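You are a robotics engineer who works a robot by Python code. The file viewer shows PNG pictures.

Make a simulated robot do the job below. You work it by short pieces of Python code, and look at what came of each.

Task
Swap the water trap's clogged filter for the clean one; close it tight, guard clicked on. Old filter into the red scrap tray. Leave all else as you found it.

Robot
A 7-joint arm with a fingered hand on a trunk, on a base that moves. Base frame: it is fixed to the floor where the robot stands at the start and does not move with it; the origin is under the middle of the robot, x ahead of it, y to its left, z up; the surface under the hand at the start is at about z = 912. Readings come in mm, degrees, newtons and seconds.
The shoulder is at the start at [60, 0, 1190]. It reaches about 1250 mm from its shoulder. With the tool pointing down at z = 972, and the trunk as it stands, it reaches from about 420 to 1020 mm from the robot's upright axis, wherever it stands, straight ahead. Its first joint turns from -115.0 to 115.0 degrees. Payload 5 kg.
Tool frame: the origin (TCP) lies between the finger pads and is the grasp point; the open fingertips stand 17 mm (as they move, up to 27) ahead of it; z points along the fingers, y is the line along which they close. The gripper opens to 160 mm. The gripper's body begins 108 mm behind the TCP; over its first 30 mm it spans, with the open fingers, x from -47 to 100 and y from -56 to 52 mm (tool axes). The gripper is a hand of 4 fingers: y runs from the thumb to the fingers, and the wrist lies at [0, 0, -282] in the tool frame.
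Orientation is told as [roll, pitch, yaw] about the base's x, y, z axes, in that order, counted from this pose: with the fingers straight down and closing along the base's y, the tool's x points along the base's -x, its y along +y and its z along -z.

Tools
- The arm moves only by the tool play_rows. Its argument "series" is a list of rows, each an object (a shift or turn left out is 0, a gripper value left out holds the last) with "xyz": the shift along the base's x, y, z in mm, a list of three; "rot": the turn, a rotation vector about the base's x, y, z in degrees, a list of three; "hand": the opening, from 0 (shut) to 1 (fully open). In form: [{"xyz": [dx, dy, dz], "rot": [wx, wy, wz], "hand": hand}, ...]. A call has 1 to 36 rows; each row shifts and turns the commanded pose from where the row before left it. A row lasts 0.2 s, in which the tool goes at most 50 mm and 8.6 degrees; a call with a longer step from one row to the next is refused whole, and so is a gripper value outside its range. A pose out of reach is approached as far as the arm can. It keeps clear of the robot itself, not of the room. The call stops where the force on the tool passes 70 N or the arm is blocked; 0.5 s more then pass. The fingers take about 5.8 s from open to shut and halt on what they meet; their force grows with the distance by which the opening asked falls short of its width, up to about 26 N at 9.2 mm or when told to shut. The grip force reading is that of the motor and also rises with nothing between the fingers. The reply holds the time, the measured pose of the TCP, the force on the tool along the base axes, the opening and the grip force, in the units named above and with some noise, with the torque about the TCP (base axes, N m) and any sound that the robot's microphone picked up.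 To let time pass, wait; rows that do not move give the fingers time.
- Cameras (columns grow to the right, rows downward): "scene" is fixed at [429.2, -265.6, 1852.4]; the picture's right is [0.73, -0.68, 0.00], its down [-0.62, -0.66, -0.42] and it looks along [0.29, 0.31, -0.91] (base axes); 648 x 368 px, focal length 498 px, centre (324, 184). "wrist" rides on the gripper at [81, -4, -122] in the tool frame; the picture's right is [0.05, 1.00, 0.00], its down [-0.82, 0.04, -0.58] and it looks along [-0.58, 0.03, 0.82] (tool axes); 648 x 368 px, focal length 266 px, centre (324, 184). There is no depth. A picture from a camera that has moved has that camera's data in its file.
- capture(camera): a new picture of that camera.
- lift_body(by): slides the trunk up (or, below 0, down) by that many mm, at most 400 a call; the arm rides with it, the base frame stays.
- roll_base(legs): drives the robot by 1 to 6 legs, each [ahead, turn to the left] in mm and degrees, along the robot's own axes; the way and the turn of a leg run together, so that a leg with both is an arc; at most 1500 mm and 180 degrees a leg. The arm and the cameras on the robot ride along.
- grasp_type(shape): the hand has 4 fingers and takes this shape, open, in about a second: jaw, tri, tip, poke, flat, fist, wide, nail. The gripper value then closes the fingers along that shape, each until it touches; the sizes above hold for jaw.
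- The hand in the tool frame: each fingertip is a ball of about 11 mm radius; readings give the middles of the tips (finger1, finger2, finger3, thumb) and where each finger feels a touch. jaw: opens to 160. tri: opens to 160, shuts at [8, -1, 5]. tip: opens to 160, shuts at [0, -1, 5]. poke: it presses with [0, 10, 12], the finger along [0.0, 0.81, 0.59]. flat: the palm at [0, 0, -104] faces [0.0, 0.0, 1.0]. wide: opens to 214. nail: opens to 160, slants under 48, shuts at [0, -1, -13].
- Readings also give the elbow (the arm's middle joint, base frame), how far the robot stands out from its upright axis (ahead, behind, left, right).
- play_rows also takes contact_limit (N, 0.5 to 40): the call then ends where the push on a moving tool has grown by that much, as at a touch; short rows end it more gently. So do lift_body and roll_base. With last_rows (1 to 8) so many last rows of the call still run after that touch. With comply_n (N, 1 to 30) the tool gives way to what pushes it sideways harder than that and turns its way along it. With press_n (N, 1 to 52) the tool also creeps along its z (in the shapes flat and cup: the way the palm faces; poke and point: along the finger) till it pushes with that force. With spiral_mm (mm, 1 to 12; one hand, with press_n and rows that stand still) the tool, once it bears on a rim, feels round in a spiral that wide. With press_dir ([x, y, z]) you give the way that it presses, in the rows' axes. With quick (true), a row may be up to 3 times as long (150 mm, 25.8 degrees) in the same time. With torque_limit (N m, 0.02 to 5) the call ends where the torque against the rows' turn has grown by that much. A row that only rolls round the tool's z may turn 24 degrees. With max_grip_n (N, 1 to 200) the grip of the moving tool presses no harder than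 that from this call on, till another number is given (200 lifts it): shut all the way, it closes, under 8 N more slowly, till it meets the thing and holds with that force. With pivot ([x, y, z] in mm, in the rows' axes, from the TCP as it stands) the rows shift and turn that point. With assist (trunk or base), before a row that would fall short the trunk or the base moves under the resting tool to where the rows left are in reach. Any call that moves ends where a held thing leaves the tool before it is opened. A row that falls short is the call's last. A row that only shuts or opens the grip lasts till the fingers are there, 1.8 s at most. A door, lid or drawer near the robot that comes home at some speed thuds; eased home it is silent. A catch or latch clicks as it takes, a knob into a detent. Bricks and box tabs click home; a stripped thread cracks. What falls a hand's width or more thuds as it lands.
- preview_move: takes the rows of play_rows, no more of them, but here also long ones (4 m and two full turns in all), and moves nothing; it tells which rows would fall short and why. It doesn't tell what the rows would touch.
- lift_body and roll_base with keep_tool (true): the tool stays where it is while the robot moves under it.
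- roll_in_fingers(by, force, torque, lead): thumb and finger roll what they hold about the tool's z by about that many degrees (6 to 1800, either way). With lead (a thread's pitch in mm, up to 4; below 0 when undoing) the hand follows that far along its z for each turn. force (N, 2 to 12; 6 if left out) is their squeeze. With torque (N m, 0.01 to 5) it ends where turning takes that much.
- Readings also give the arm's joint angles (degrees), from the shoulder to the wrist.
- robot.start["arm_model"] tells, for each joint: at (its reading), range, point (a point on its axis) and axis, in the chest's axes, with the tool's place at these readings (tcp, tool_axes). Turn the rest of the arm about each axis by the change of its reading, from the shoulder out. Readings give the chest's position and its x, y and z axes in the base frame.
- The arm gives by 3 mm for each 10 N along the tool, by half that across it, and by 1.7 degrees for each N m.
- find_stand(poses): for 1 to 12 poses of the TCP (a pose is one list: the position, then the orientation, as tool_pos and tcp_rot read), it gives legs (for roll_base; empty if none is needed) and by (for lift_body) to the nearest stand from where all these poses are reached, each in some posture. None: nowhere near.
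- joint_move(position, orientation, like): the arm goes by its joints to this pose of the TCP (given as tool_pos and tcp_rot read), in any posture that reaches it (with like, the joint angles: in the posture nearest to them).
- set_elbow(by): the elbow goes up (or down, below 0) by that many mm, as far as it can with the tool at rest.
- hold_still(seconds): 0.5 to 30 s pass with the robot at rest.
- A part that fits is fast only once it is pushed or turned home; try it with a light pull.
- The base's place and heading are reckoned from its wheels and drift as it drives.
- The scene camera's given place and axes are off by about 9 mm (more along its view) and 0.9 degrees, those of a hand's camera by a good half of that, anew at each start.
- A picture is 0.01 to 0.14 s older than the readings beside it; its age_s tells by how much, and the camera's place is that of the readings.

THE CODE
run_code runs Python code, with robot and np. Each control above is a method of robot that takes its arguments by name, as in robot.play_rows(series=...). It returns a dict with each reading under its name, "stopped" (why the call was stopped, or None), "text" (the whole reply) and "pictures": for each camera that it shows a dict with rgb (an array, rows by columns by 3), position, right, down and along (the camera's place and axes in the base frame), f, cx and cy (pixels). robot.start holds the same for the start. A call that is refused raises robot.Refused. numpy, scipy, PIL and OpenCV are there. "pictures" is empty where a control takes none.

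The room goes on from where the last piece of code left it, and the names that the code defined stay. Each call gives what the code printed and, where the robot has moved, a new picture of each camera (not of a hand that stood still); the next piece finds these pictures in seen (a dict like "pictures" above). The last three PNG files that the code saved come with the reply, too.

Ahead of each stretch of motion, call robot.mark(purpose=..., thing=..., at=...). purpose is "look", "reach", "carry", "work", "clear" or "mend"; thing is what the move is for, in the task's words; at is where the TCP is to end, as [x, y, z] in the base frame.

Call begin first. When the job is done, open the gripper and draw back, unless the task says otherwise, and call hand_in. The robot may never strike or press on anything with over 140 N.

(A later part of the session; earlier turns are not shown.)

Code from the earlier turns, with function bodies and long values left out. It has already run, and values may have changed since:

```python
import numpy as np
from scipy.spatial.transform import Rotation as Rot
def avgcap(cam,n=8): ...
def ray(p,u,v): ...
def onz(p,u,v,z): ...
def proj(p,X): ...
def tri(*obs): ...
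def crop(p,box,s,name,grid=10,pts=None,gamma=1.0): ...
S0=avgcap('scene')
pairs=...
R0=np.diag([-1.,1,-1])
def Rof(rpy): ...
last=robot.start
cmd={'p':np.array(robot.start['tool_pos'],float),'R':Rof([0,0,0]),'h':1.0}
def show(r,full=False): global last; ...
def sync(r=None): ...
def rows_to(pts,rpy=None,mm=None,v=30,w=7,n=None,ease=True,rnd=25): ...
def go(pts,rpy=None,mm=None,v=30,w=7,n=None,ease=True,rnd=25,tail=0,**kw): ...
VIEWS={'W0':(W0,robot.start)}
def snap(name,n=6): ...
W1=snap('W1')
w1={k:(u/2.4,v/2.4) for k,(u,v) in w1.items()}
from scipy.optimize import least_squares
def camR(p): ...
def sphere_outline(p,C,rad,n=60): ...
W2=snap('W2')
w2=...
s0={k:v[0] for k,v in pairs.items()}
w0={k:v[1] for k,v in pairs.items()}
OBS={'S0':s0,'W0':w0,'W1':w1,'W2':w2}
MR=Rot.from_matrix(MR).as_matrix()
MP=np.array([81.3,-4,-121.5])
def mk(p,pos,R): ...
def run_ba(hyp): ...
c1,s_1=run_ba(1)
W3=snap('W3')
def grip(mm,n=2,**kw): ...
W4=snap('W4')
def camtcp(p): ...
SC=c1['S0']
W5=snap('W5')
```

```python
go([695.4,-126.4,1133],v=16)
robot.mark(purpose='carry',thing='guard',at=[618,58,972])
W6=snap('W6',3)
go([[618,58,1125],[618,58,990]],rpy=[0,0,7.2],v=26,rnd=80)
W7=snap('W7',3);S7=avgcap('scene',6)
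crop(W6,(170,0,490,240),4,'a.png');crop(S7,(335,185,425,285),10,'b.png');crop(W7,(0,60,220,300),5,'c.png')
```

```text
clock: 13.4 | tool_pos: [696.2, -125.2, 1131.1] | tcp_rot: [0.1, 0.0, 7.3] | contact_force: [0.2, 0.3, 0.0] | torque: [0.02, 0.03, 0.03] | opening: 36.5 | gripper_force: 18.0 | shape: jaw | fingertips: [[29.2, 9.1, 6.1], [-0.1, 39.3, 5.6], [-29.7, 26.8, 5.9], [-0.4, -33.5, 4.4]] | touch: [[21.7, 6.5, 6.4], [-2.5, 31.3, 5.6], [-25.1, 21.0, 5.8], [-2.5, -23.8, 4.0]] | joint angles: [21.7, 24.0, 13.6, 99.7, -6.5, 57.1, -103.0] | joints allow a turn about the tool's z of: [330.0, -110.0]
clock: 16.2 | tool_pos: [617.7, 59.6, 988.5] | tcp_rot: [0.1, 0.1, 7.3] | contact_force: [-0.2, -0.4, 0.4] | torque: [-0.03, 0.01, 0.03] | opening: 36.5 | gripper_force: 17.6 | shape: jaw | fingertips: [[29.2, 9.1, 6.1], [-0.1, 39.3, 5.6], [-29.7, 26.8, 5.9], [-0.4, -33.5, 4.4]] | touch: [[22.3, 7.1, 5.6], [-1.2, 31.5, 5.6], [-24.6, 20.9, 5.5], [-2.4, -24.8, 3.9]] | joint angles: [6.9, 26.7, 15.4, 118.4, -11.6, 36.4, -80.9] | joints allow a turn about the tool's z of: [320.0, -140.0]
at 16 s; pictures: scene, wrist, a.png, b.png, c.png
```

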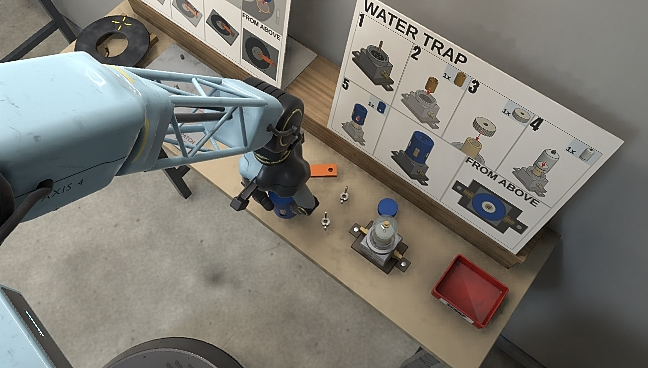

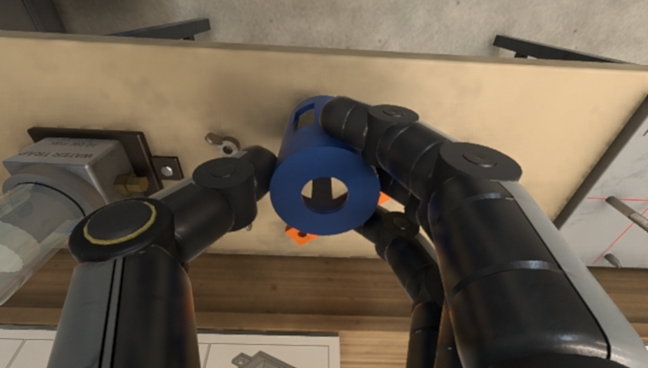

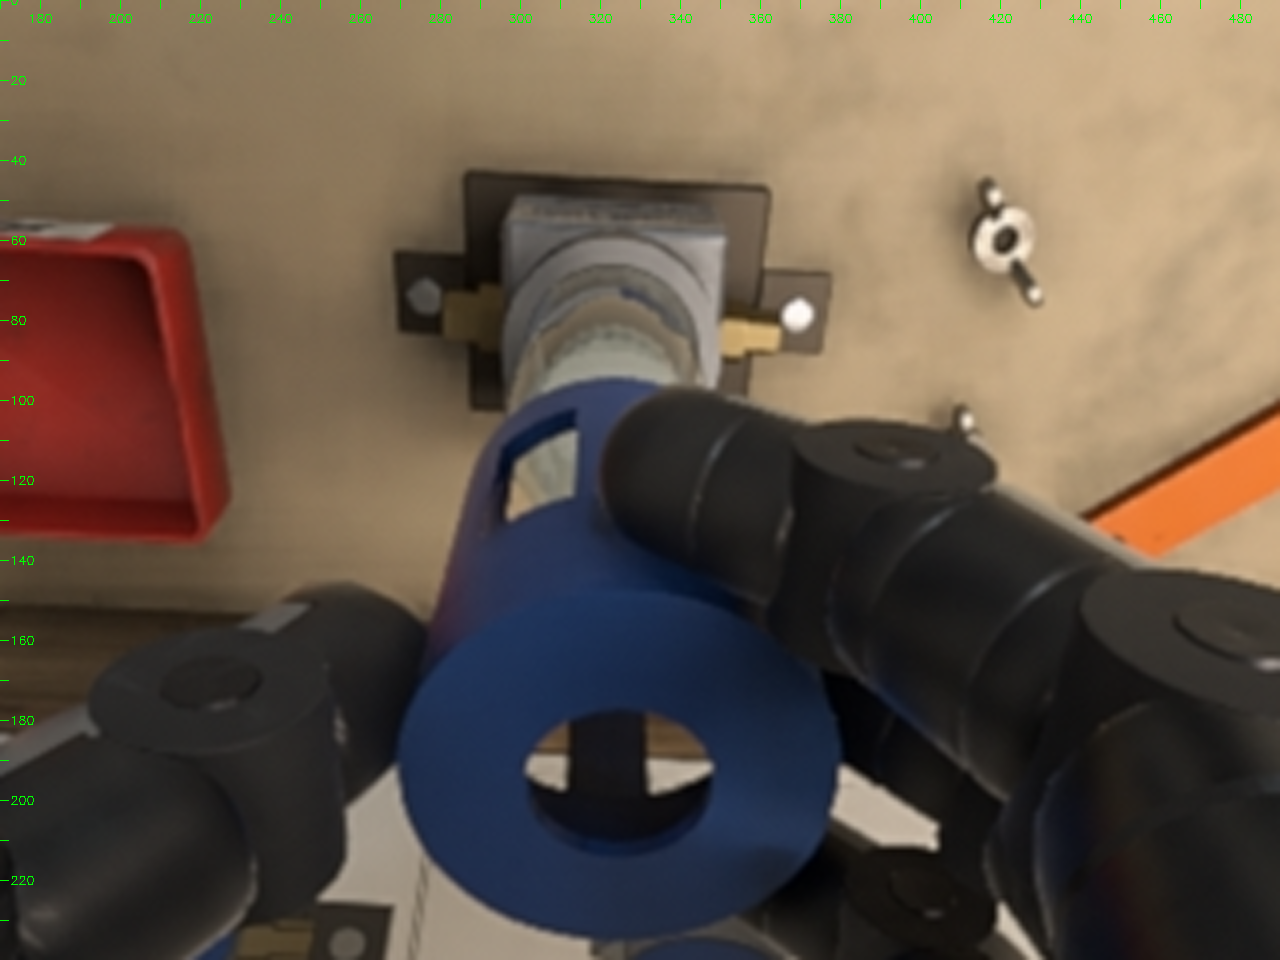

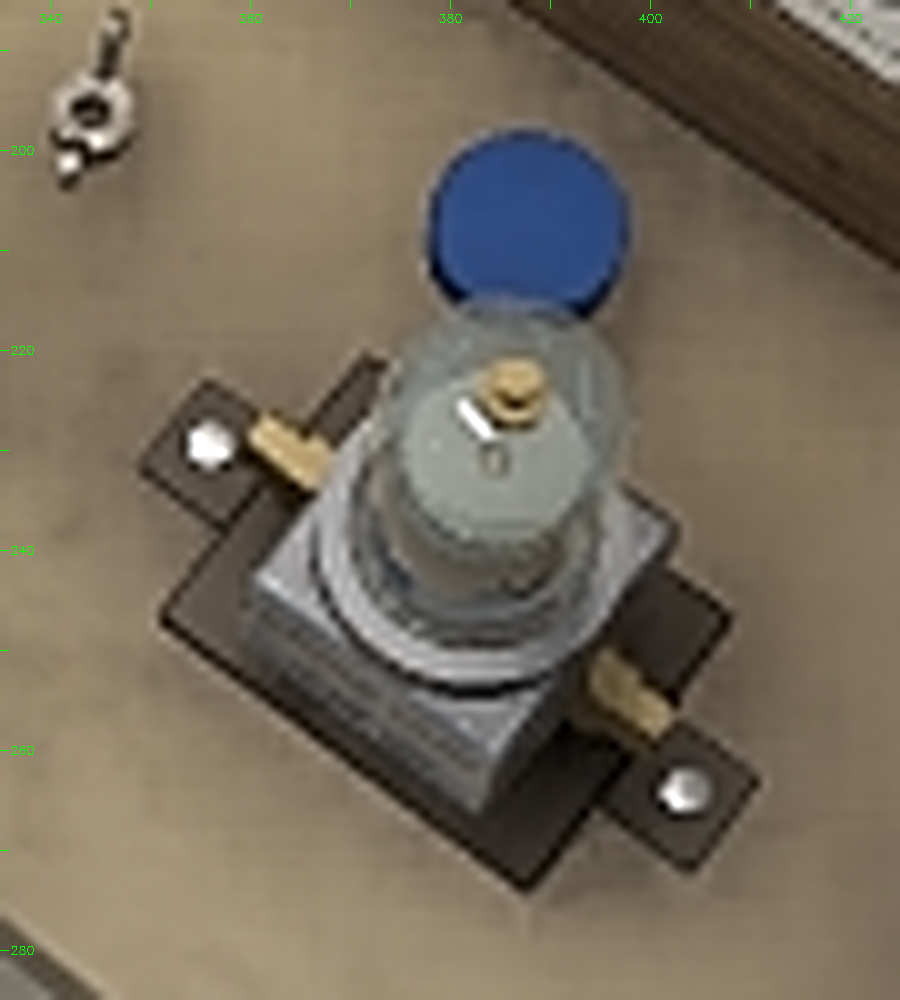

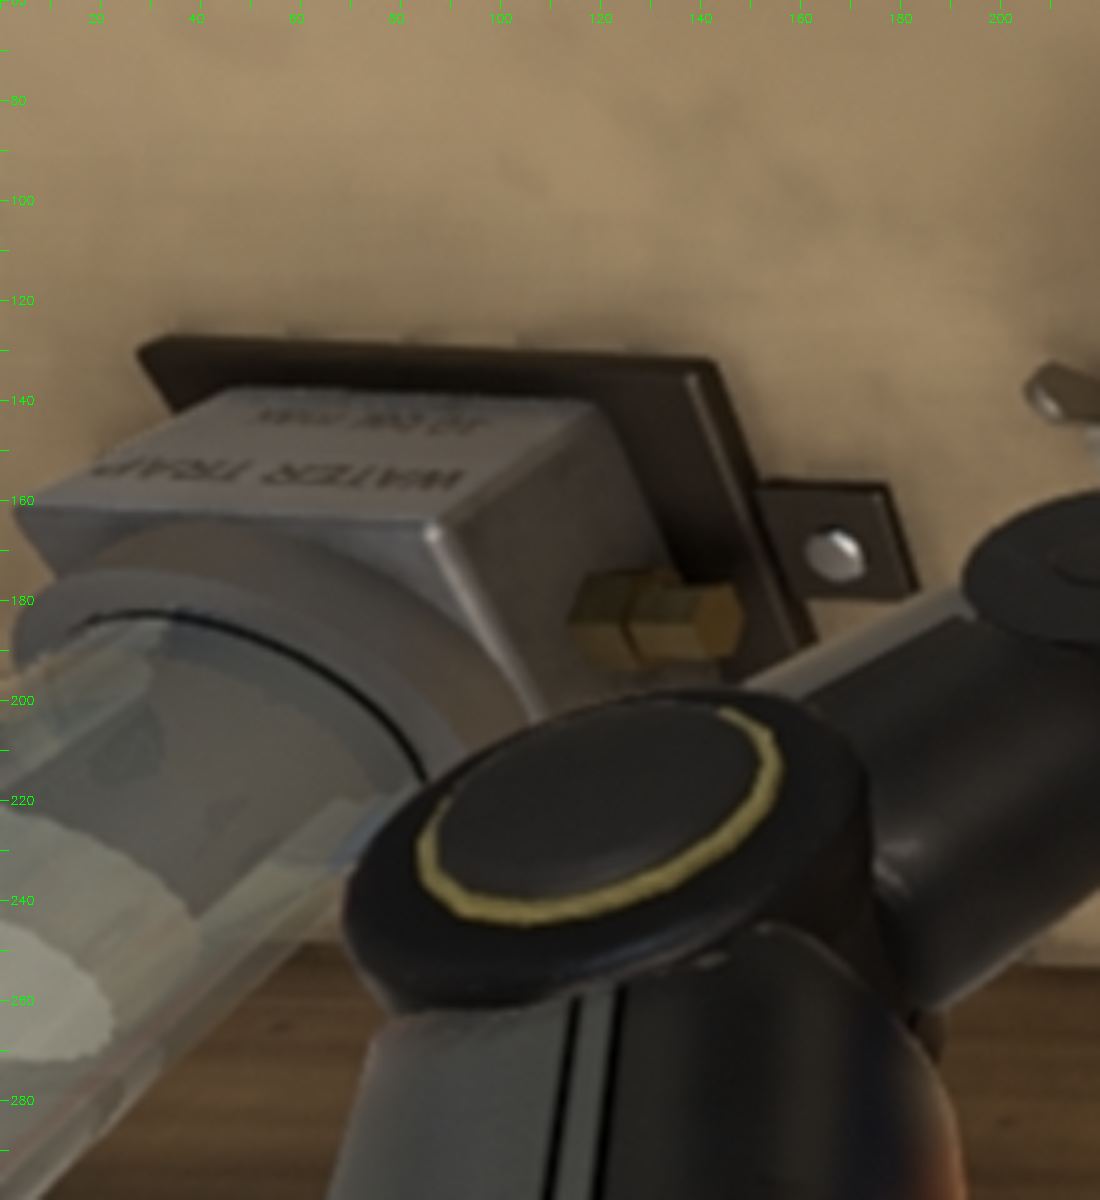

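```python
r=go([618,58,962],v=3,ease=False,contact_limit=3)
print(r['stopped']); print(camtcp(r['pictures']['wrist']) if r['pictures'] else None)
```

```text
clock: 18.6 | tool_pos: [617.5, 58.8, 967.1] | tcp_rot: [0.1, 0.1, 7.3] | contact_force: [0.0, -0.1, -1.4] | torque: [0.0, 0.01, -0.01] | opening: 36.9 | gripper_force: 21.0 | shape: jaw | fingertips: [[29.2, 9.1, 6.1], [-0.4, 38.1, 6.6], [-29.7, 26.8, 5.9], [-0.4, -33.5, 4.4]] | touch: [[22.0, 6.2, 5.9], [-1.8, 30.9, 5.3], [-25.2, 21.4, 6.4], [-2.8, -23.9, 3.8]] | joint angles: [6.3, 28.7, 14.7, 118.7, -12.6, 34.1, -80.1] | joints allow a turn about the tool's z of: [320.0, -140.0] | stopped in row 10: the force on the tool changed by as much as was asked; the commanded pose now lies on the row's line, as far along as the tool got
stopped in row 10: the force on the tool changed by as much as was asked; the commanded pose now lies on the row's line, as far along as the tool got
None
at 19 s; pictures: scene, wrist
```

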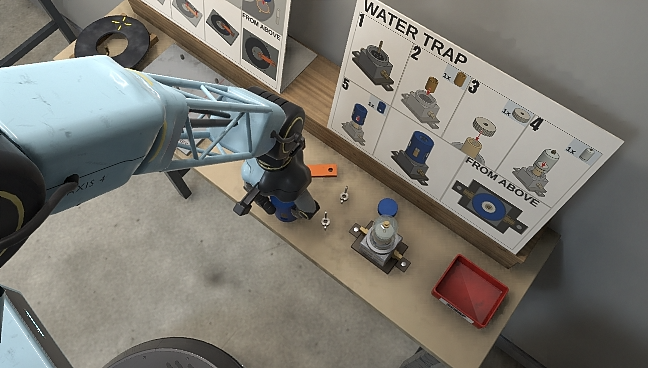

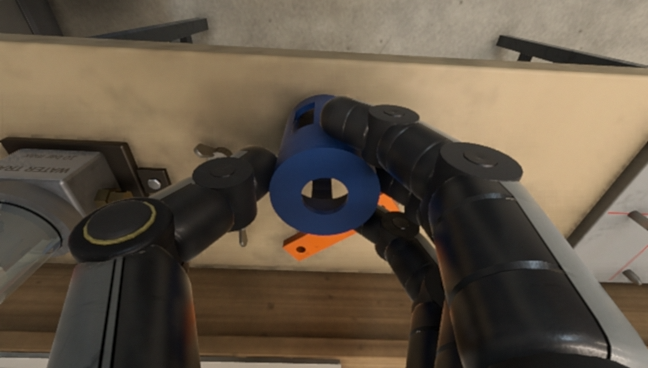

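```python
cmd['p']=np.array([618,58,967.3]);cmd['R']=Rof([0,0,7.2])
def go(pts,rpy=None,mm=None,v=30,w=7,n=None,ease=True,rnd=25,tail=0,**kw):
    p0=cmd['p'].copy()
    rows,p,Rt,h=rows_to(pts,rpy,mm,v,w,n,ease,rnd)
    r=robot.play_rows(series=rows+[{'xyz':[0,0,0]}]*tail,**kw)
    cmd.update(p=p,R=Rt,h=h); show(r)
    if r['stopped']:
        d=(p-p0)/np.linalg.norm(p-p0); cmd['p']=p0+d*((np.array(r['tool_pos'])-p0)@d)
    return r
W8=snap('W8',3); print(camtcp(W8))
robot.mark(purpose='clear',thing='guard',at=[618,58,1030])
r=robot.play_rows(series=[{'hand':74/160},{'hand':74/160}]);cmd['h']=74/160;show(r)
W9=snap('W9',3)
crop(W9,(170,40,490,280),4.5,'a.png')
print('from above centre',tri((W1,168/2.4,466/2.4),(W2,430/2.4,665/2.4)))
print('divider bottom',tri((W2,170+507/5,80+723/5),(W3,170+424/4.5,60+932/4.5)))
print('final guard top',tri((W1,100+403/5,150+443/5),(W2,838/2.4,836/2.4)))
```

```text
(array([617.8,  59.7, 967.1]), array([-0.03,  0.16,  7.25]))
clock: 20.7 | tool_pos: [617.5, 58.8, 967.4] | tcp_rot: [0.1, 0.1, 7.3] | contact_force: [-0.7, 0.5, 0.5] | mean force: [0.18, 0.18, -0.19] | torque: [0.01, -0.03, 0.0] | opening: 75.9 | gripper_force: 0.1 | shape: jaw | fingertips: [[30.4, 46.2, 6.0], [-0.1, 52.4, 6.0], [-30.7, 47.8, 5.8], [0.3, -50.4, 4.0]] | joint angles: [6.3, 28.7, 14.7, 118.7, -12.6, 34.1, -80.1] | joints allow a turn about the tool's z of: [320.0, -140.0]
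from above centre (array([ 834.19688432, -227.75946   , 1057.02558057]), [3.5, 3.5])
divider bottom (array([ 807.41429352, -156.74661138, 1008.75420198]), [0.2, 0.2])
final guard top (array([ 829.32078175,  -78.30229842, 1109.81737675]), [0.6, 0.6])
at 21 s; pictures: scene, wrist, a.png
```

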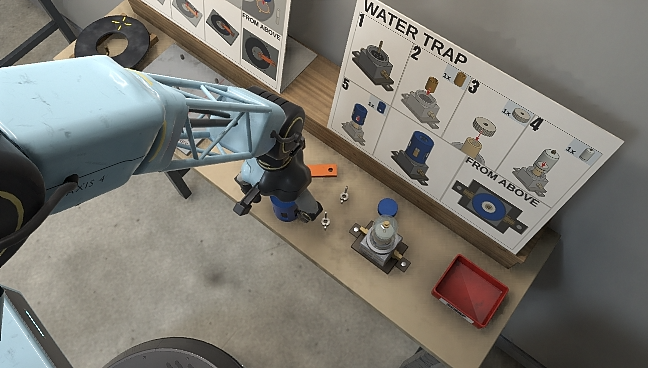

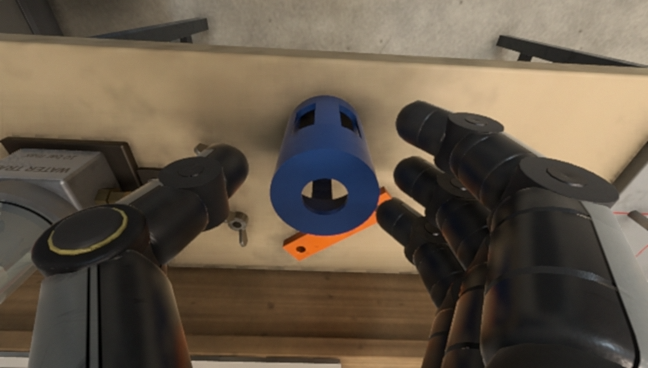

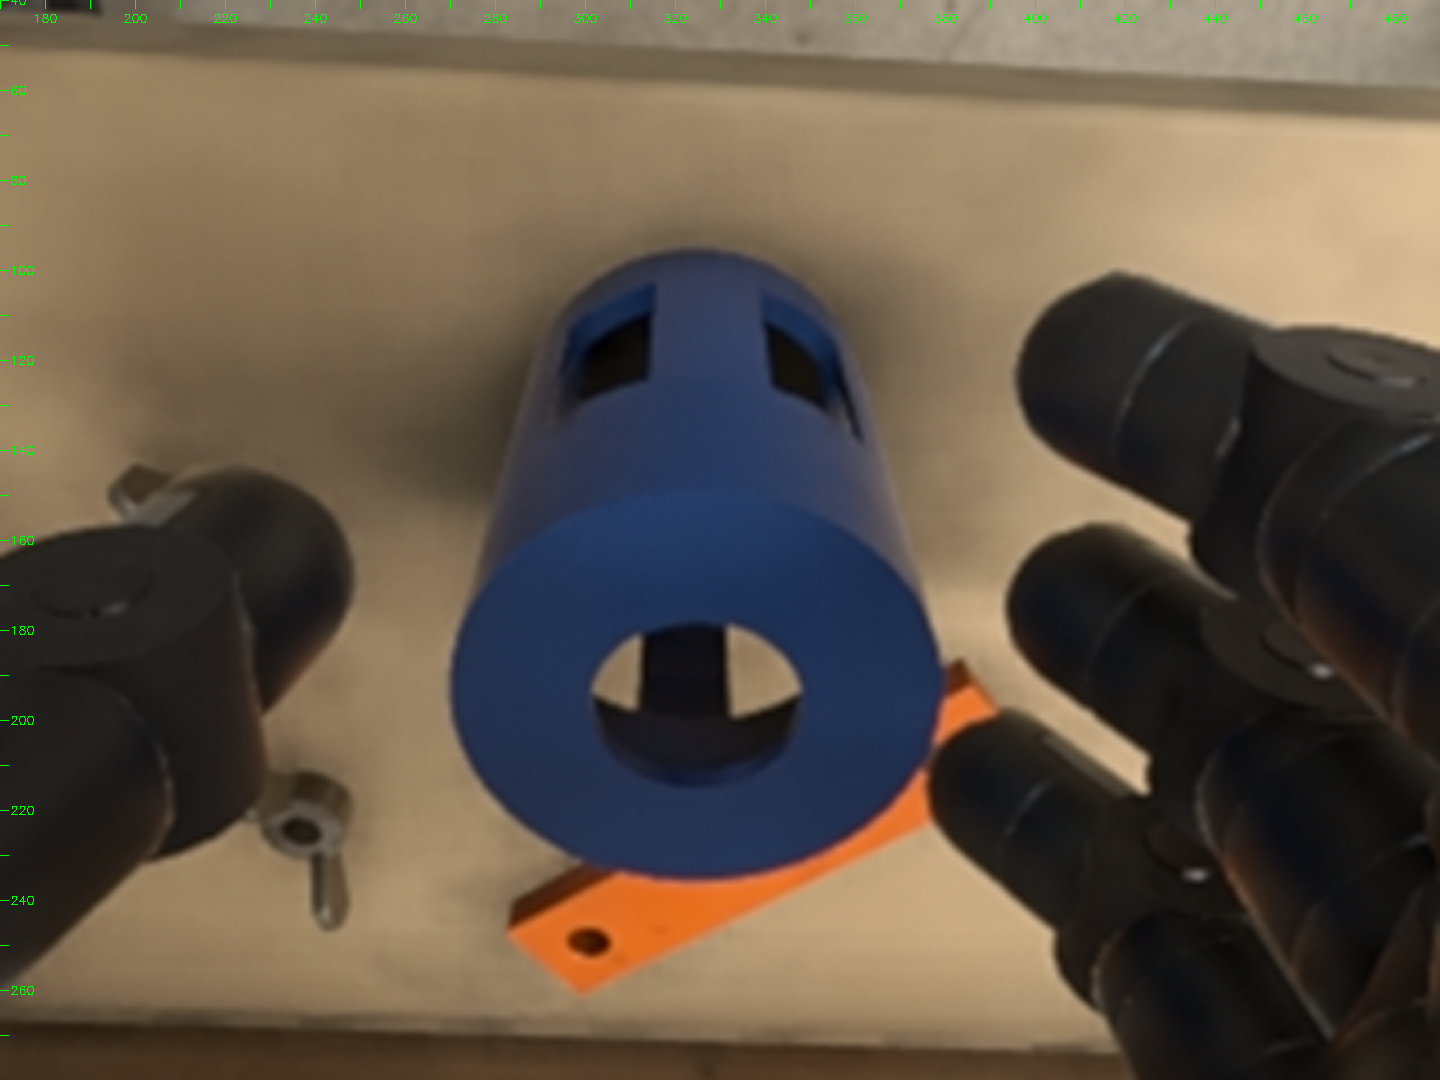

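```python
GUARD_PICK=dict(p=cmd['p'].copy(),yaw=7.2)
cmd['yaw']=7.2
def mv(pts,yaw=None,mm=None,v=28,w=18,n=None,ease=True,rnd=40,win=(0,1),hwin=0,tail=0,dry=False,**kw):
    p0=cmd['p'].copy(); dy=0 if yaw is None else yaw-cmd['yaw']
    if n is None:
        n=len(rows_to(pts,v=v,rnd=rnd)[0]); n=max(n,int(np.ceil(abs(dy)/w/(win[1]-win[0]))))
    rows,p,_,_=rows_to(pts,n=n,ease=ease,rnd=rnd)
    t=np.clip((np.linspace(0,1,n+1)-win[0])/(win[1]-win[0]),0,1); s=(0.5*t+0.5*(3*t*t-2*t**3)) if ease else t
    for i,row in enumerate(rows):
        row['rot']=[0,0,float(dy*(s[i+1]-s[i]))]
        if mm is not None and i>=hwin*n: row['hand']=mm/160
    rows=rows+[{'xyz':[0,0,0]}]*tail
    if dry: print(len(rows),robot.preview_move(series=rows)['text']); return rows
    r=robot.play_rows(series=rows,**kw)
    cmd['p']=p;cmd['yaw']+=dy
    if mm is not None: cmd['h']=mm/160
    show(r)
    if r['stopped']:
        if np.linalg.norm(p-p0)>0:
            d=(p-p0)/np.linalg.norm(p-p0); cmd['p']=p0+d*np.clip((np.array(r['tool_pos'])-p0)@d,-2,np.linalg.norm(p-p0))
    cmd['R']=Rof([0,0,cmd['yaw']])
    return r
path=[[618,58,1085],[698,-123,1082]]
mv(path,yaw=-263,mm=66,win=(0.22,1),rnd=60,dry=True)
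robot.mark(purpose='reach',thing='bowl',at=[698,-123,1024])
mv(path,yaw=-263,mm=66,win=(0.22,1),hwin=0.3,rnd=60,tail=1)
W10=snap('W10');print(camtcp(W10))
crop(W10,(220,20,440,200),6,'a.png')
```

```text
20 every row is in reach
fingertips at the last pose, as now bent (base frame): [[654.0, -158.0, 1077.0], [646.0, -129.0, 1077.0], [647.0, -98.0, 1077.0], [748.0, -116.0, 1079.0]]
Traceback (most recent call last):
  File "code16", line 27, in <module>
    mv(path,yaw=-263,mm=66,win=(0.22,1),hwin=0.3,rnd=60,tail=1)
    ~~^^^^^^^^^^^^^^^^^^^^^^^^^^^^^^^^^^^^^^^^^^^^^^^^^^^^^^^^^
  File "code16", line 15, in mv
    r=robot.play_rows(series=rows,**kw)
Refused: row 6 steps farther than a row can; nothing moved
at 21 s; pictures: scene, wrist
```

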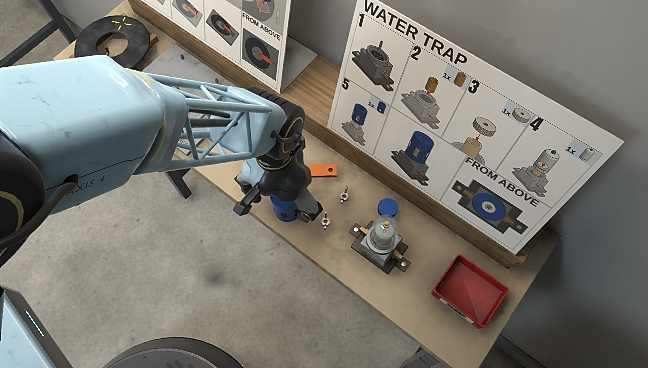

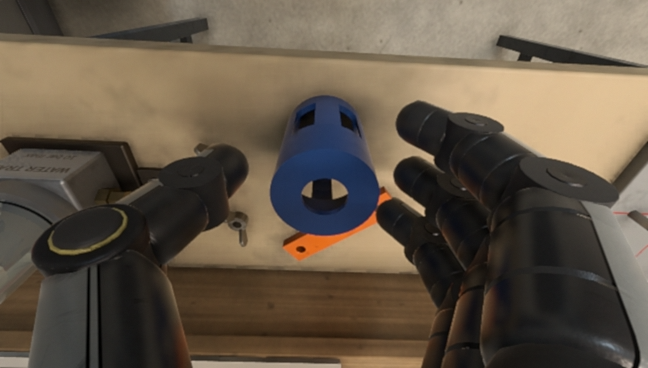

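```python
def play(rows,**kw):
    p0=cmd['p'].copy()
    r=robot.play_rows(series=rows,**kw)
    cmd['p']=p0+sum((np.array(x.get('xyz',[0,0,0]),float) for x in rows)); cmd['yaw']+=sum(x.get('rot',[0,0,0])[2] for x in rows)
    for x in rows:
        if 'hand' in x: cmd['h']=x['hand']
    cmd['R']=Rof([0,0,cmd['yaw']]); show(r); return r
def seg(p0,pts,n,dyaw=0,mm=None,ease=True,rnd=40):
    keep=cmd['p'];cmd['p']=np.array(p0,float)
    rows=rows_to(pts,n=n,ease=ease,rnd=rnd)[0];cmd['p']=keep
    for x in rows:
        x['rot']=[0,0,float(dyaw/n)]
        if mm is not None: x['hand']=mm/160
    return rows
rows=seg(cmd['p'],[618,58,1016],4,ease=False)+seg([618,58,1016],[[618,58,1085],[698,-123,1082]],32,dyaw=-270.2,mm=66,ease=False,rnd=60)
play(rows)
W10=snap('W10');print(camtcp(W10))
crop(W10,(220,20,440,200),6,'a.png')
```

```text
clock: 28.4 | tool_pos: [698.8, -120.7, 1083.3] | tcp_rot: [-0.2, -0.2, 97.1] | contact_force: [0.4, 0.0, -0.1] | torque: [-0.01, -0.03, -0.01] | opening: 65.2 | gripper_force: 0.1 | shape: jaw | fingertips: [[30.5, 42.5, 6.3], [-0.2, 43.6, 6.6], [-30.2, 43.8, 7.2], [-0.1, -44.8, 4.4]] | joint angles: [-19.9, 32.4, -41.4, 101.9, 25.9, 55.6, 140.8] | joints allow a turn about the tool's z of: [60.0, -360.0]
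(array([ 698.6, -120.6, 1084.2]), array([-0.15, -0.24, 97.22]))
at 28 s; pictures: scene, wrist, a.png
```

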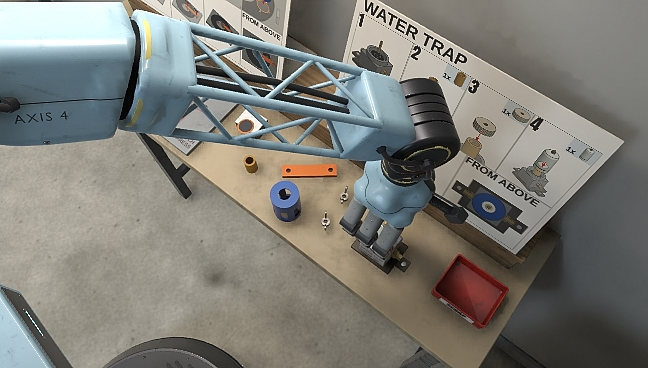

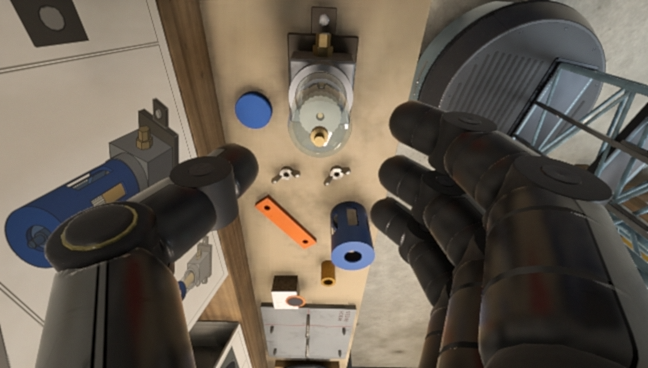

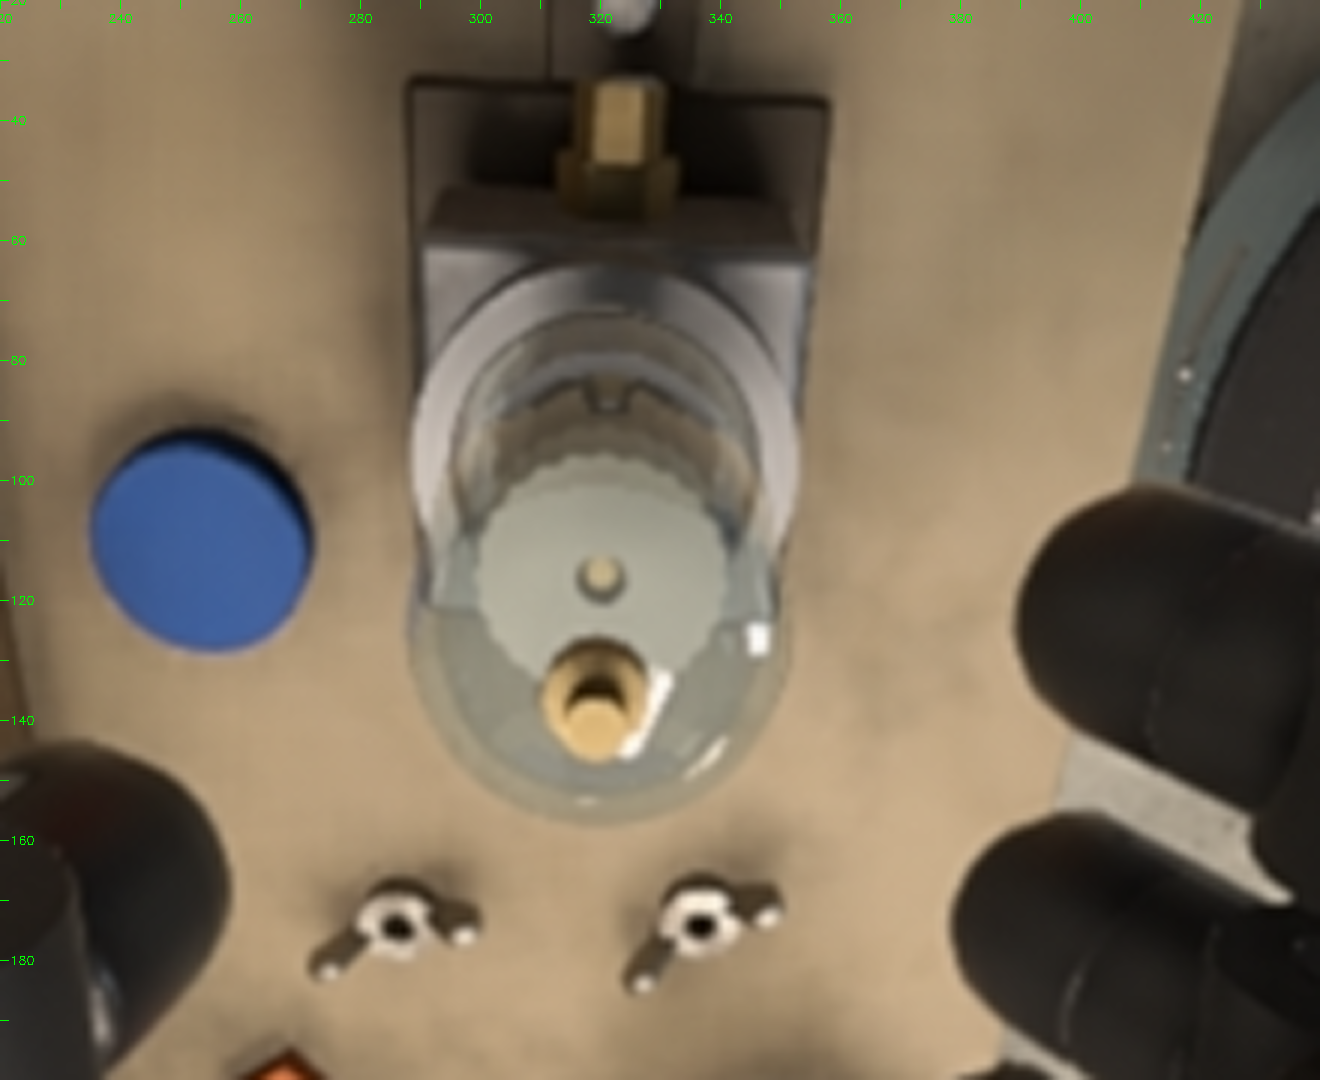

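```python
def Z(x0,y0,s,d): return {k:(x0+u/s,y0+v/s) for k,(u,v) in d.items()}
OBS['W3']=Z(170,60,4.5,{'boltL':(972,219),'boltR':(407,196),'plateFL':(935,37),'plateFR':(464,14),'tabFL':(1024,159),'tabBL':(1003,272),'tabFR':(360,129),'tabBR':(371,243),'wn2':(1296,115),'bodyFL':(878,123),'nip':(691,644),'gtop':(691,604)})
OBS['W6']=Z(170,0,4,{'boltL':(797,314),'boltR':(425,296),'plateFL':(769,188),'plateFR':(465,173),'tabFL':(831,273),'tabBL':(821,353),'tabFR':(394,252),'tabBR':(399,331),'wn2':(1005,240),'bodyFL':(726,236)})
OBS['W7']=Z(0,60,5,{'boltL':(833,556),'plateFL':(692,375),'plateFR':(137,352),'tabFL':(880,492),'tabBL':(910,598),'bodyFL':(430,528),'bodyFR':(12,508)})
OBS['W9']=Z(170,40,4.5,{'wn1':(297,828),'hole2':(589,941)})
OBS['W10']=Z(220,20,6,{'plateFR':(830,101),'wn1':(396,928),'wn2':(701,925),'nip':(597,729),'bluedisc':(201,546),'bodyFR':(815,264)})
OBS['W10'].update({'hole1':(304.5,240.7),'hole2':(267.5,208.5)})
crop(W10,(240,180,400,320),8,'a.png',pts=[OBS['W10']['hole1'],OBS['W10']['hole2']])
def pose_est(n):
    p,r=VIEWS[n]; a,e=camtcp(p)
    Rt=Rot.from_matrix(camR(p)).as_matrix()@MR.T
    return a,np.array(r['tool_pos'],float),Rt
def ba(wt=0.5,sig=0.5,verbose=True):
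    keys=sorted({k for o in OBS.values() for k in o if sum(k in oo for oo in OBS.values())>1})
    names=[n for n in OBS if n[0]=='W']; PE={n:pose_est(n) for n in names}
    cams0={'S0':S0,**{n:VIEWS[n][0] for n in names}}
    X0=np.array([tri(*[(cams0[n],*o[k]) for n,o in OBS.items() if k in o])[0] for k in keys])
    m=12+3*len(names)
    def cams(x):
        c={'S0':mk(S0,S0['position']+x[:3],camR(S0)@Rot.from_rotvec(x[3:6],degrees=True).as_matrix())}
        dR=Rot.from_rotvec(x[9:12],degrees=True).as_matrix()
        for i,n in enumerate(names):
            a,b,Rt=PE[n]
            c[n]=mk(VIEWS[n][0],wt*a+(1-wt)*b+x[12+3*i:15+3*i]+Rt@(MP+x[6:9]),Rt@MR@dR)
        return c
    idx={n:[i for i,k in enumerate(keys) if k in o] for n,o in OBS.items()}; uv={n:np.array([OBS[n][keys[i]] for i in idx[n]]) for n in OBS}
    def res(x):
        c=cams(x);X=x[m:].reshape(-1,3);out=[x[:3]/7,x[3:6]/0.6,x[6:9]/3,x[9:12]/0.35,x[12:m]/sig]
        for n in OBS: out.append(((proj(c[n],X[idx[n]])-uv[n])/0.35).ravel())
        return np.concatenate(out)
    s=least_squares(res,np.r_[np.zeros(m),X0.ravel()],loss='soft_l1')
    PT=dict(zip(keys,s.x[m:].reshape(-1,3)))
    print('wt',wt,'cost',round(s.cost,1),s.x[:12].round(2))
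    if verbose:
        print({n:s.x[12+3*i:15+3*i].round(1).tolist() for i,n in enumerate(names)})
        print({k:v.round(1).tolist() for k,v in PT.items()})
    return cams(s.x),s.x[:12],PT
np.set_printoptions(suppress=True,linewidth=200)
for wt in (0,1,0.5): CAMS,CAL,PT=ba(wt)
```

```text
wt 0 cost 48.2 [-0.58  2.39 -3.34 -0.6  -0.34  0.7  -1.71  2.21 -0.67 -0.41  0.33 -0.46]
{'W0': [0.0, 0.6, -0.2], 'W1': [-0.1, -0.0, -0.2], 'W2': [-0.2, -1.5, -0.3], 'W3': [0.9, -0.1, -0.1], 'W6': [-0.4, 0.3, 0.2], 'W7': [-0.3, -0.3, 0.6], 'W9': [1.8, 0.3, 0.6], 'W10': [-0.1, 0.0, -0.2]}
{'blkBL': [712.4, 286.2, 939.7], 'blkBR': [722.6, 233.3, 939.7], 'blkFR': [680.3, 225.2, 937.5], 'bluedisc': [768.0, -78.8, 917.8], 'bodyFL': [666.5, -98.0, 951.9], 'bodyFR': [673.5, -153.8, 951.9], 'boltL': [690.9, -65.9, 912.0], 'boltR': [706.2, -178.4, 915.4], 'filtop': [631.4, 184.6, 940.3], 'gtop': [698.8, -122.6, 1043.5], 'hole1': [680.4, 122.8, 914.9], 'hole2': [744.0, 63.0, 916.5], 'nip': [698.9, -122.5, 1050.2], 'patch': [677.0, 251.3, 942.6], 'plateFL': [659.0, -83.6, 911.5], 'plateFR': [671.4, -170.6, 911.3], 'tabBL': [701.2, -54.9, 909.2], 'tabBR': [719.8, -186.4, 909.5], 'tabFL': [678.6, -58.1, 907.6], 'tabFR': [697.1, -189.6, 908.2], 'wn1': [723.0, 0.9, 915.0], 'wn2': [658.7, -12.2, 914.5]}
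wt 1 cost 46.9 [-0.75  3.27 -2.16 -0.66 -0.33  0.64 -1.79  2.62 -0.43 -0.37  0.28 -0.55]
{'W0': [0.2, 0.0, 0.1], 'W1': [-0.6, -0.6, 0.4], 'W2': [-0.6, 0.3, 0.2], 'W3': [0.2, -0.3, -1.3], 'W6': [0.6, 0.2, 0.1], 'W7': [-0.5, 0.3, -0.2], 'W9': [1.0, -0.1, 0.7], 'W10': [-0.0, -0.0, -0.5]}
{'blkBL': [711.9, 287.3, 938.3], 'blkBR': [722.2, 234.2, 938.4], 'blkFR': [679.9, 226.1, 936.3], 'bluedisc': [767.9, -78.4, 917.4], 'bodyFL': [666.2, -97.8, 951.7], 'bodyFR': [673.2, -153.8, 951.8], 'boltL': [690.6, -65.7, 911.6], 'boltR': [706.0, -178.4, 915.3], 'filtop': [630.8, 185.3, 939.2], 'gtop': [698.7, -122.2, 1043.1], 'hole1': [679.9, 123.3, 914.0], 'hole2': [743.6, 63.7, 915.9], 'nip': [698.5, -122.2, 1050.1], 'patch': [676.6, 252.3, 941.0], 'plateFL': [658.6, -83.5, 911.1], 'plateFR': [671.1, -170.6, 911.1], 'tabBL': [700.9, -54.6, 908.7], 'tabBR': [719.6, -186.4, 909.3], 'tabFL': [678.2, -57.9, 907.1], 'tabFR': [696.9, -189.6, 908.1], 'wn1': [722.7, 1.4, 914.5], 'wn2': [658.3, -11.9, 914.0]}
wt 0.5 cost 44.5 [-0.48  3.09 -2.99 -0.64 -0.33  0.67 -1.88  2.38 -0.59 -0.38  0.3  -0.5 ]
{'W0': [0.1, 0.3, -0.1], 'W1': [-0.4, -0.3, 0.1], 'W2': [-0.4, -0.4, -0.1], 'W3': [0.5, -0.1, -0.6], 'W6': [0.1, 0.4, 0.2], 'W7': [-0.3, -0.0, 0.2], 'W9': [1.4, 0.1, 0.7], 'W10': [-0.1, -0.0, -0.3]}
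{'blkBL': [712.3, 286.6, 939.2], 'blkBR': [722.5, 233.6, 939.2], 'blkFR': [680.2, 225.5, 937.1], 'bluedisc': [767.9, -78.6, 917.9], 'bodyFL': [666.4, -97.9, 952.0], 'bodyFR': [673.4, -153.7, 952.0], 'boltL': [690.8, -65.7, 912.1], 'boltR': [706.1, -178.3, 915.6], 'filtop': [631.2, 184.9, 939.9], 'gtop': [698.8, -122.3, 1043.5], 'hole1': [680.2, 123.0, 914.7], 'hole2': [743.8, 63.3, 916.4], 'nip': [698.8, -122.2, 1050.3], 'patch': [676.9, 251.7, 942.0], 'plateFL': [658.9, -83.5, 911.5], 'plateFR': [671.3, -170.5, 911.4], 'tabBL': [701.1, -54.7, 909.2], 'tabBR': [719.7, -186.3, 909.7], 'tabFL': [678.4, -57.9, 907.6], 'tabFR': [697.0, -189.4, 908.4], 'wn1': [722.9, 1.2, 914.9], 'wn2': [658.5, -12.0, 914.5]}
at 28 s; pictures: a.png
```

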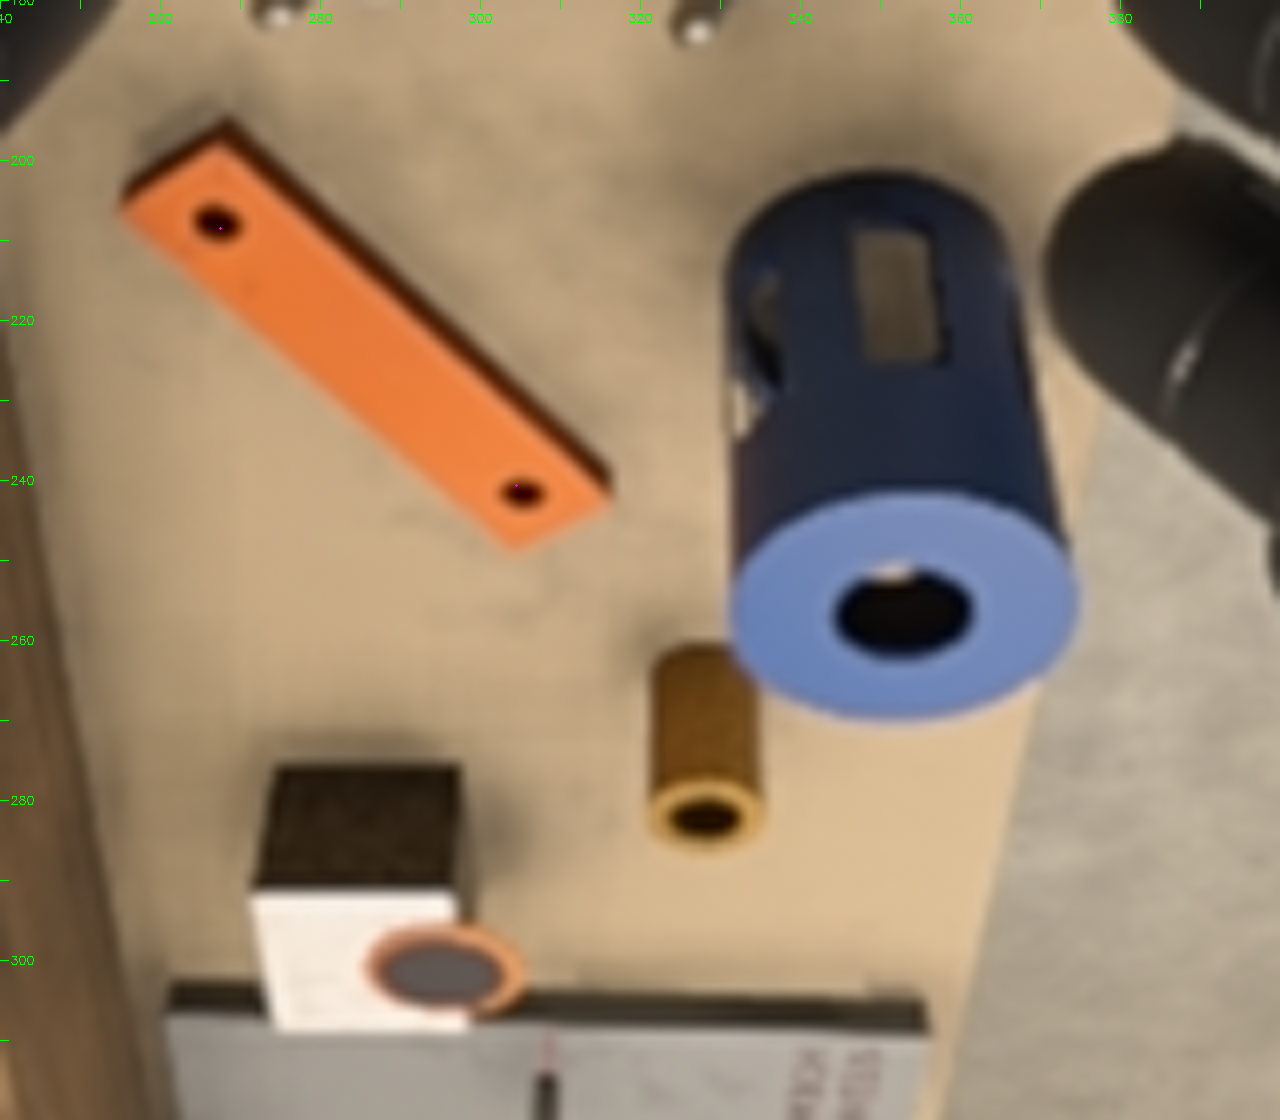

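```python
OBS['W10'].update(Z(240,180,8,{'hole2':(217,222),'hole1':(523,493),'filtop':(706,818),'patch':(444,973),'blkBR':(252,892),'blkBL':(275,1031),'blkFR':(455,892)}))
CAMS,CAL,PT=ba(0.5)
def cal(n):
    if n in CAMS: return CAMS[n]
    a,b,Rt=pose_est(n)
    return mk(VIEWS[n][0],0.5*(a+b)+Rt@(MP+CAL[6:9]),Rt@MR@Rot.from_rotvec(CAL[9:12],degrees=True).as_matrix())
def tcp(n):
    a,b,Rt=pose_est(n); return 0.5*(a+b)
def circ(c,r,n=48):
    t=np.linspace(0,2*np.pi,n,endpoint=False); return np.array(c,float)+r*np.stack([np.cos(t),np.sin(t),0*t],1)
AX=np.array([698.6,-122.3])
def z_on_axis(c,u,v,ax=None):
    ax=AX if ax is None else ax
    o,d=ray(c,u,v);t=((ax-o[:2])@d[:2])/(d[:2]@d[:2]);return (o+t*d).round(1)
c=cal('W10')
print('stud top',z_on_axis(c,220+600/6,20+576/6))
pts=np.vstack([proj(c,circ([*AX,z],r)) for z,r in [(1034,22),(1007,16),(964,28),(964,22)]])
crop(W10,(270,40,370,170),9,'a.png',pts=pts)
```

```text
wt 0.5 cost 46.7 [ 0.92  2.82 -2.14 -0.71 -0.41  0.68 -2.33  2.02 -0.43 -0.25  0.37 -0.5 ]
{'W0': [0.2, 0.2, -0.1], 'W1': [-0.3, -0.2, 0.1], 'W2': [-0.5, -0.4, 0.2], 'W3': [0.4, -0.0, -0.6], 'W6': [0.2, 0.4, 0.2], 'W7': [-0.6, -0.0, 0.1], 'W9': [0.9, 0.0, 0.4], 'W10': [-0.1, -0.0, -0.5]}
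{'blkBL': [711.7, 286.5, 939.8], 'blkBR': [721.9, 233.6, 939.0], 'blkFR': [679.4, 225.4, 937.5], 'bluedisc': [768.0, -78.6, 917.0], 'bodyFL': [666.3, -97.9, 951.5], 'bodyFR': [673.5, -153.8, 951.3], 'boltL': [690.6, -65.7, 911.5], 'boltR': [706.0, -178.4, 914.9], 'filtop': [630.7, 184.7, 940.3], 'gtop': [698.9, -122.4, 1043.0], 'hole1': [679.7, 122.9, 914.8], 'hole2': [744.1, 63.1, 914.7], 'nip': [698.9, -122.3, 1050.0], 'patch': [676.5, 251.7, 941.7], 'plateFL': [658.7, -83.5, 911.1], 'plateFR': [671.2, -170.6, 910.6], 'tabBL': [700.8, -54.7, 908.7], 'tabBR': [719.7, -186.4, 908.9], 'tabFL': [678.2, -57.9, 907.1], 'tabFR': [696.9, -189.6, 907.6], 'wn1': [722.7, 1.1, 913.9], 'wn2': [658.3, -12.0, 914.0]}
stud top [ 699.2 -122.2 1006.8]
at 28 s; pictures: a.png
```

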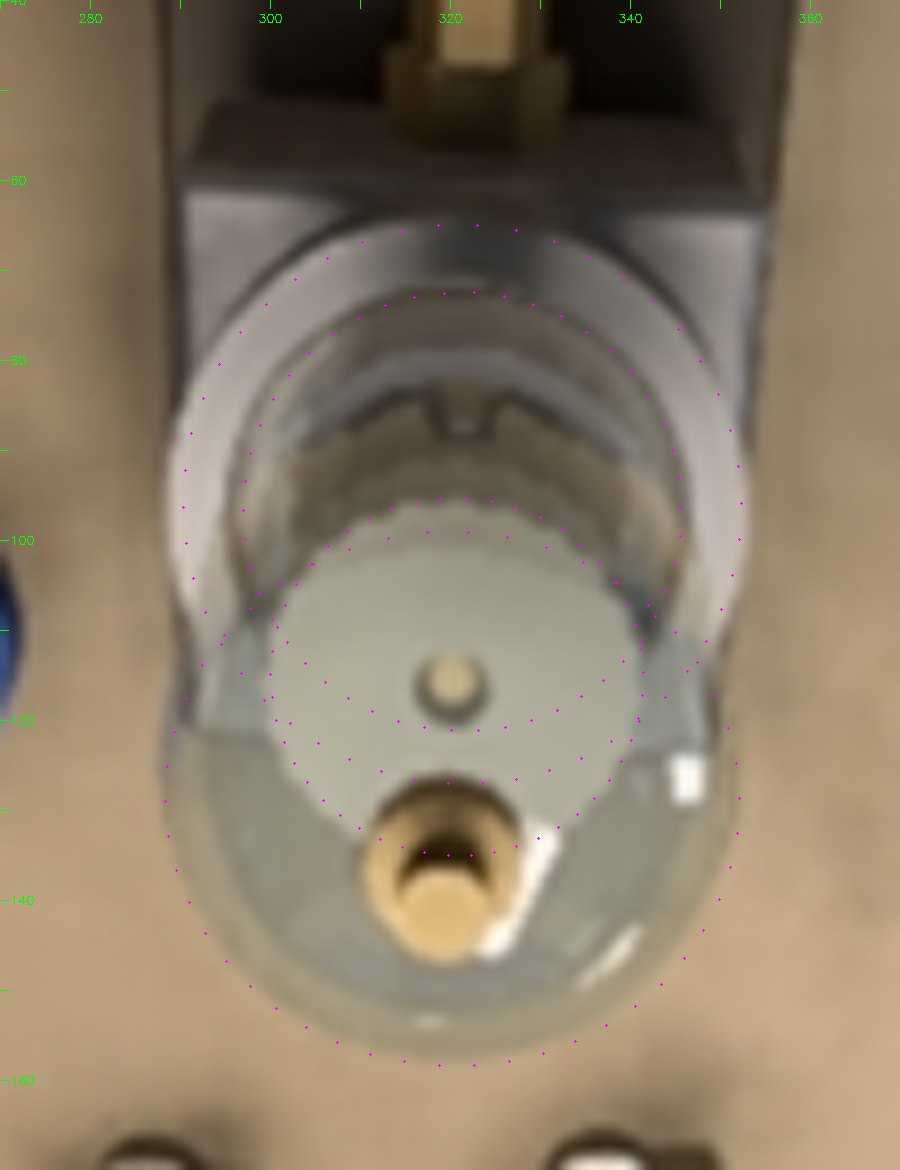

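```python
def now(name=None,n=2):
    p=avgcap('wrist',n) ; VIEWS[name or 'tmp']=(p,last)
    a,e=camtcp(p); m=0.5*(a+np.array(last['tool_pos']))
    print('cam',a,e,'mean',m.round(1),'cmd',cmd['p'].round(1),round(cmd['yaw'],1)); return p,m
mv([698.2,-123.8,1019],v=12,tail=1)
W11,m=now('W11',4)
c=cal('W11')
pts=np.vstack([proj(c,circ([*AX,z],r)) for z,r in [(1033,22),(1007,16),(964,29),(1050,3.3)]])
crop(W11,(220,60,440,250),5.5,'a.png',pts=pts)
```

```text
clock: 30.0 | tool_pos: [697.4, -122.0, 1020.0] | tcp_rot: [0.0, -0.4, 97.4] | contact_force: [0.6, 0.0, -0.4] | torque: [-0.01, 0.01, 0.0] | opening: 65.2 | gripper_force: 0.0 | shape: jaw | fingertips: [[30.5, 42.5, 6.3], [-0.2, 43.6, 6.6], [-30.2, 43.8, 7.2], [-0.1, -44.8, 4.4]] | joint angles: [-17.7, 36.5, -38.6, 104.1, 29.4, 49.9, 137.7] | joints allow a turn about the tool's z of: [60.0, -360.0]
cam [ 699.1 -122.1 1020.2] [-0.09 -0.25 97.32] mean [ 698.2 -122.  1020.1] cmd [ 698.2 -123.8 1019. ] -263.0
at 30 s; pictures: scene, wrist, a.png
```

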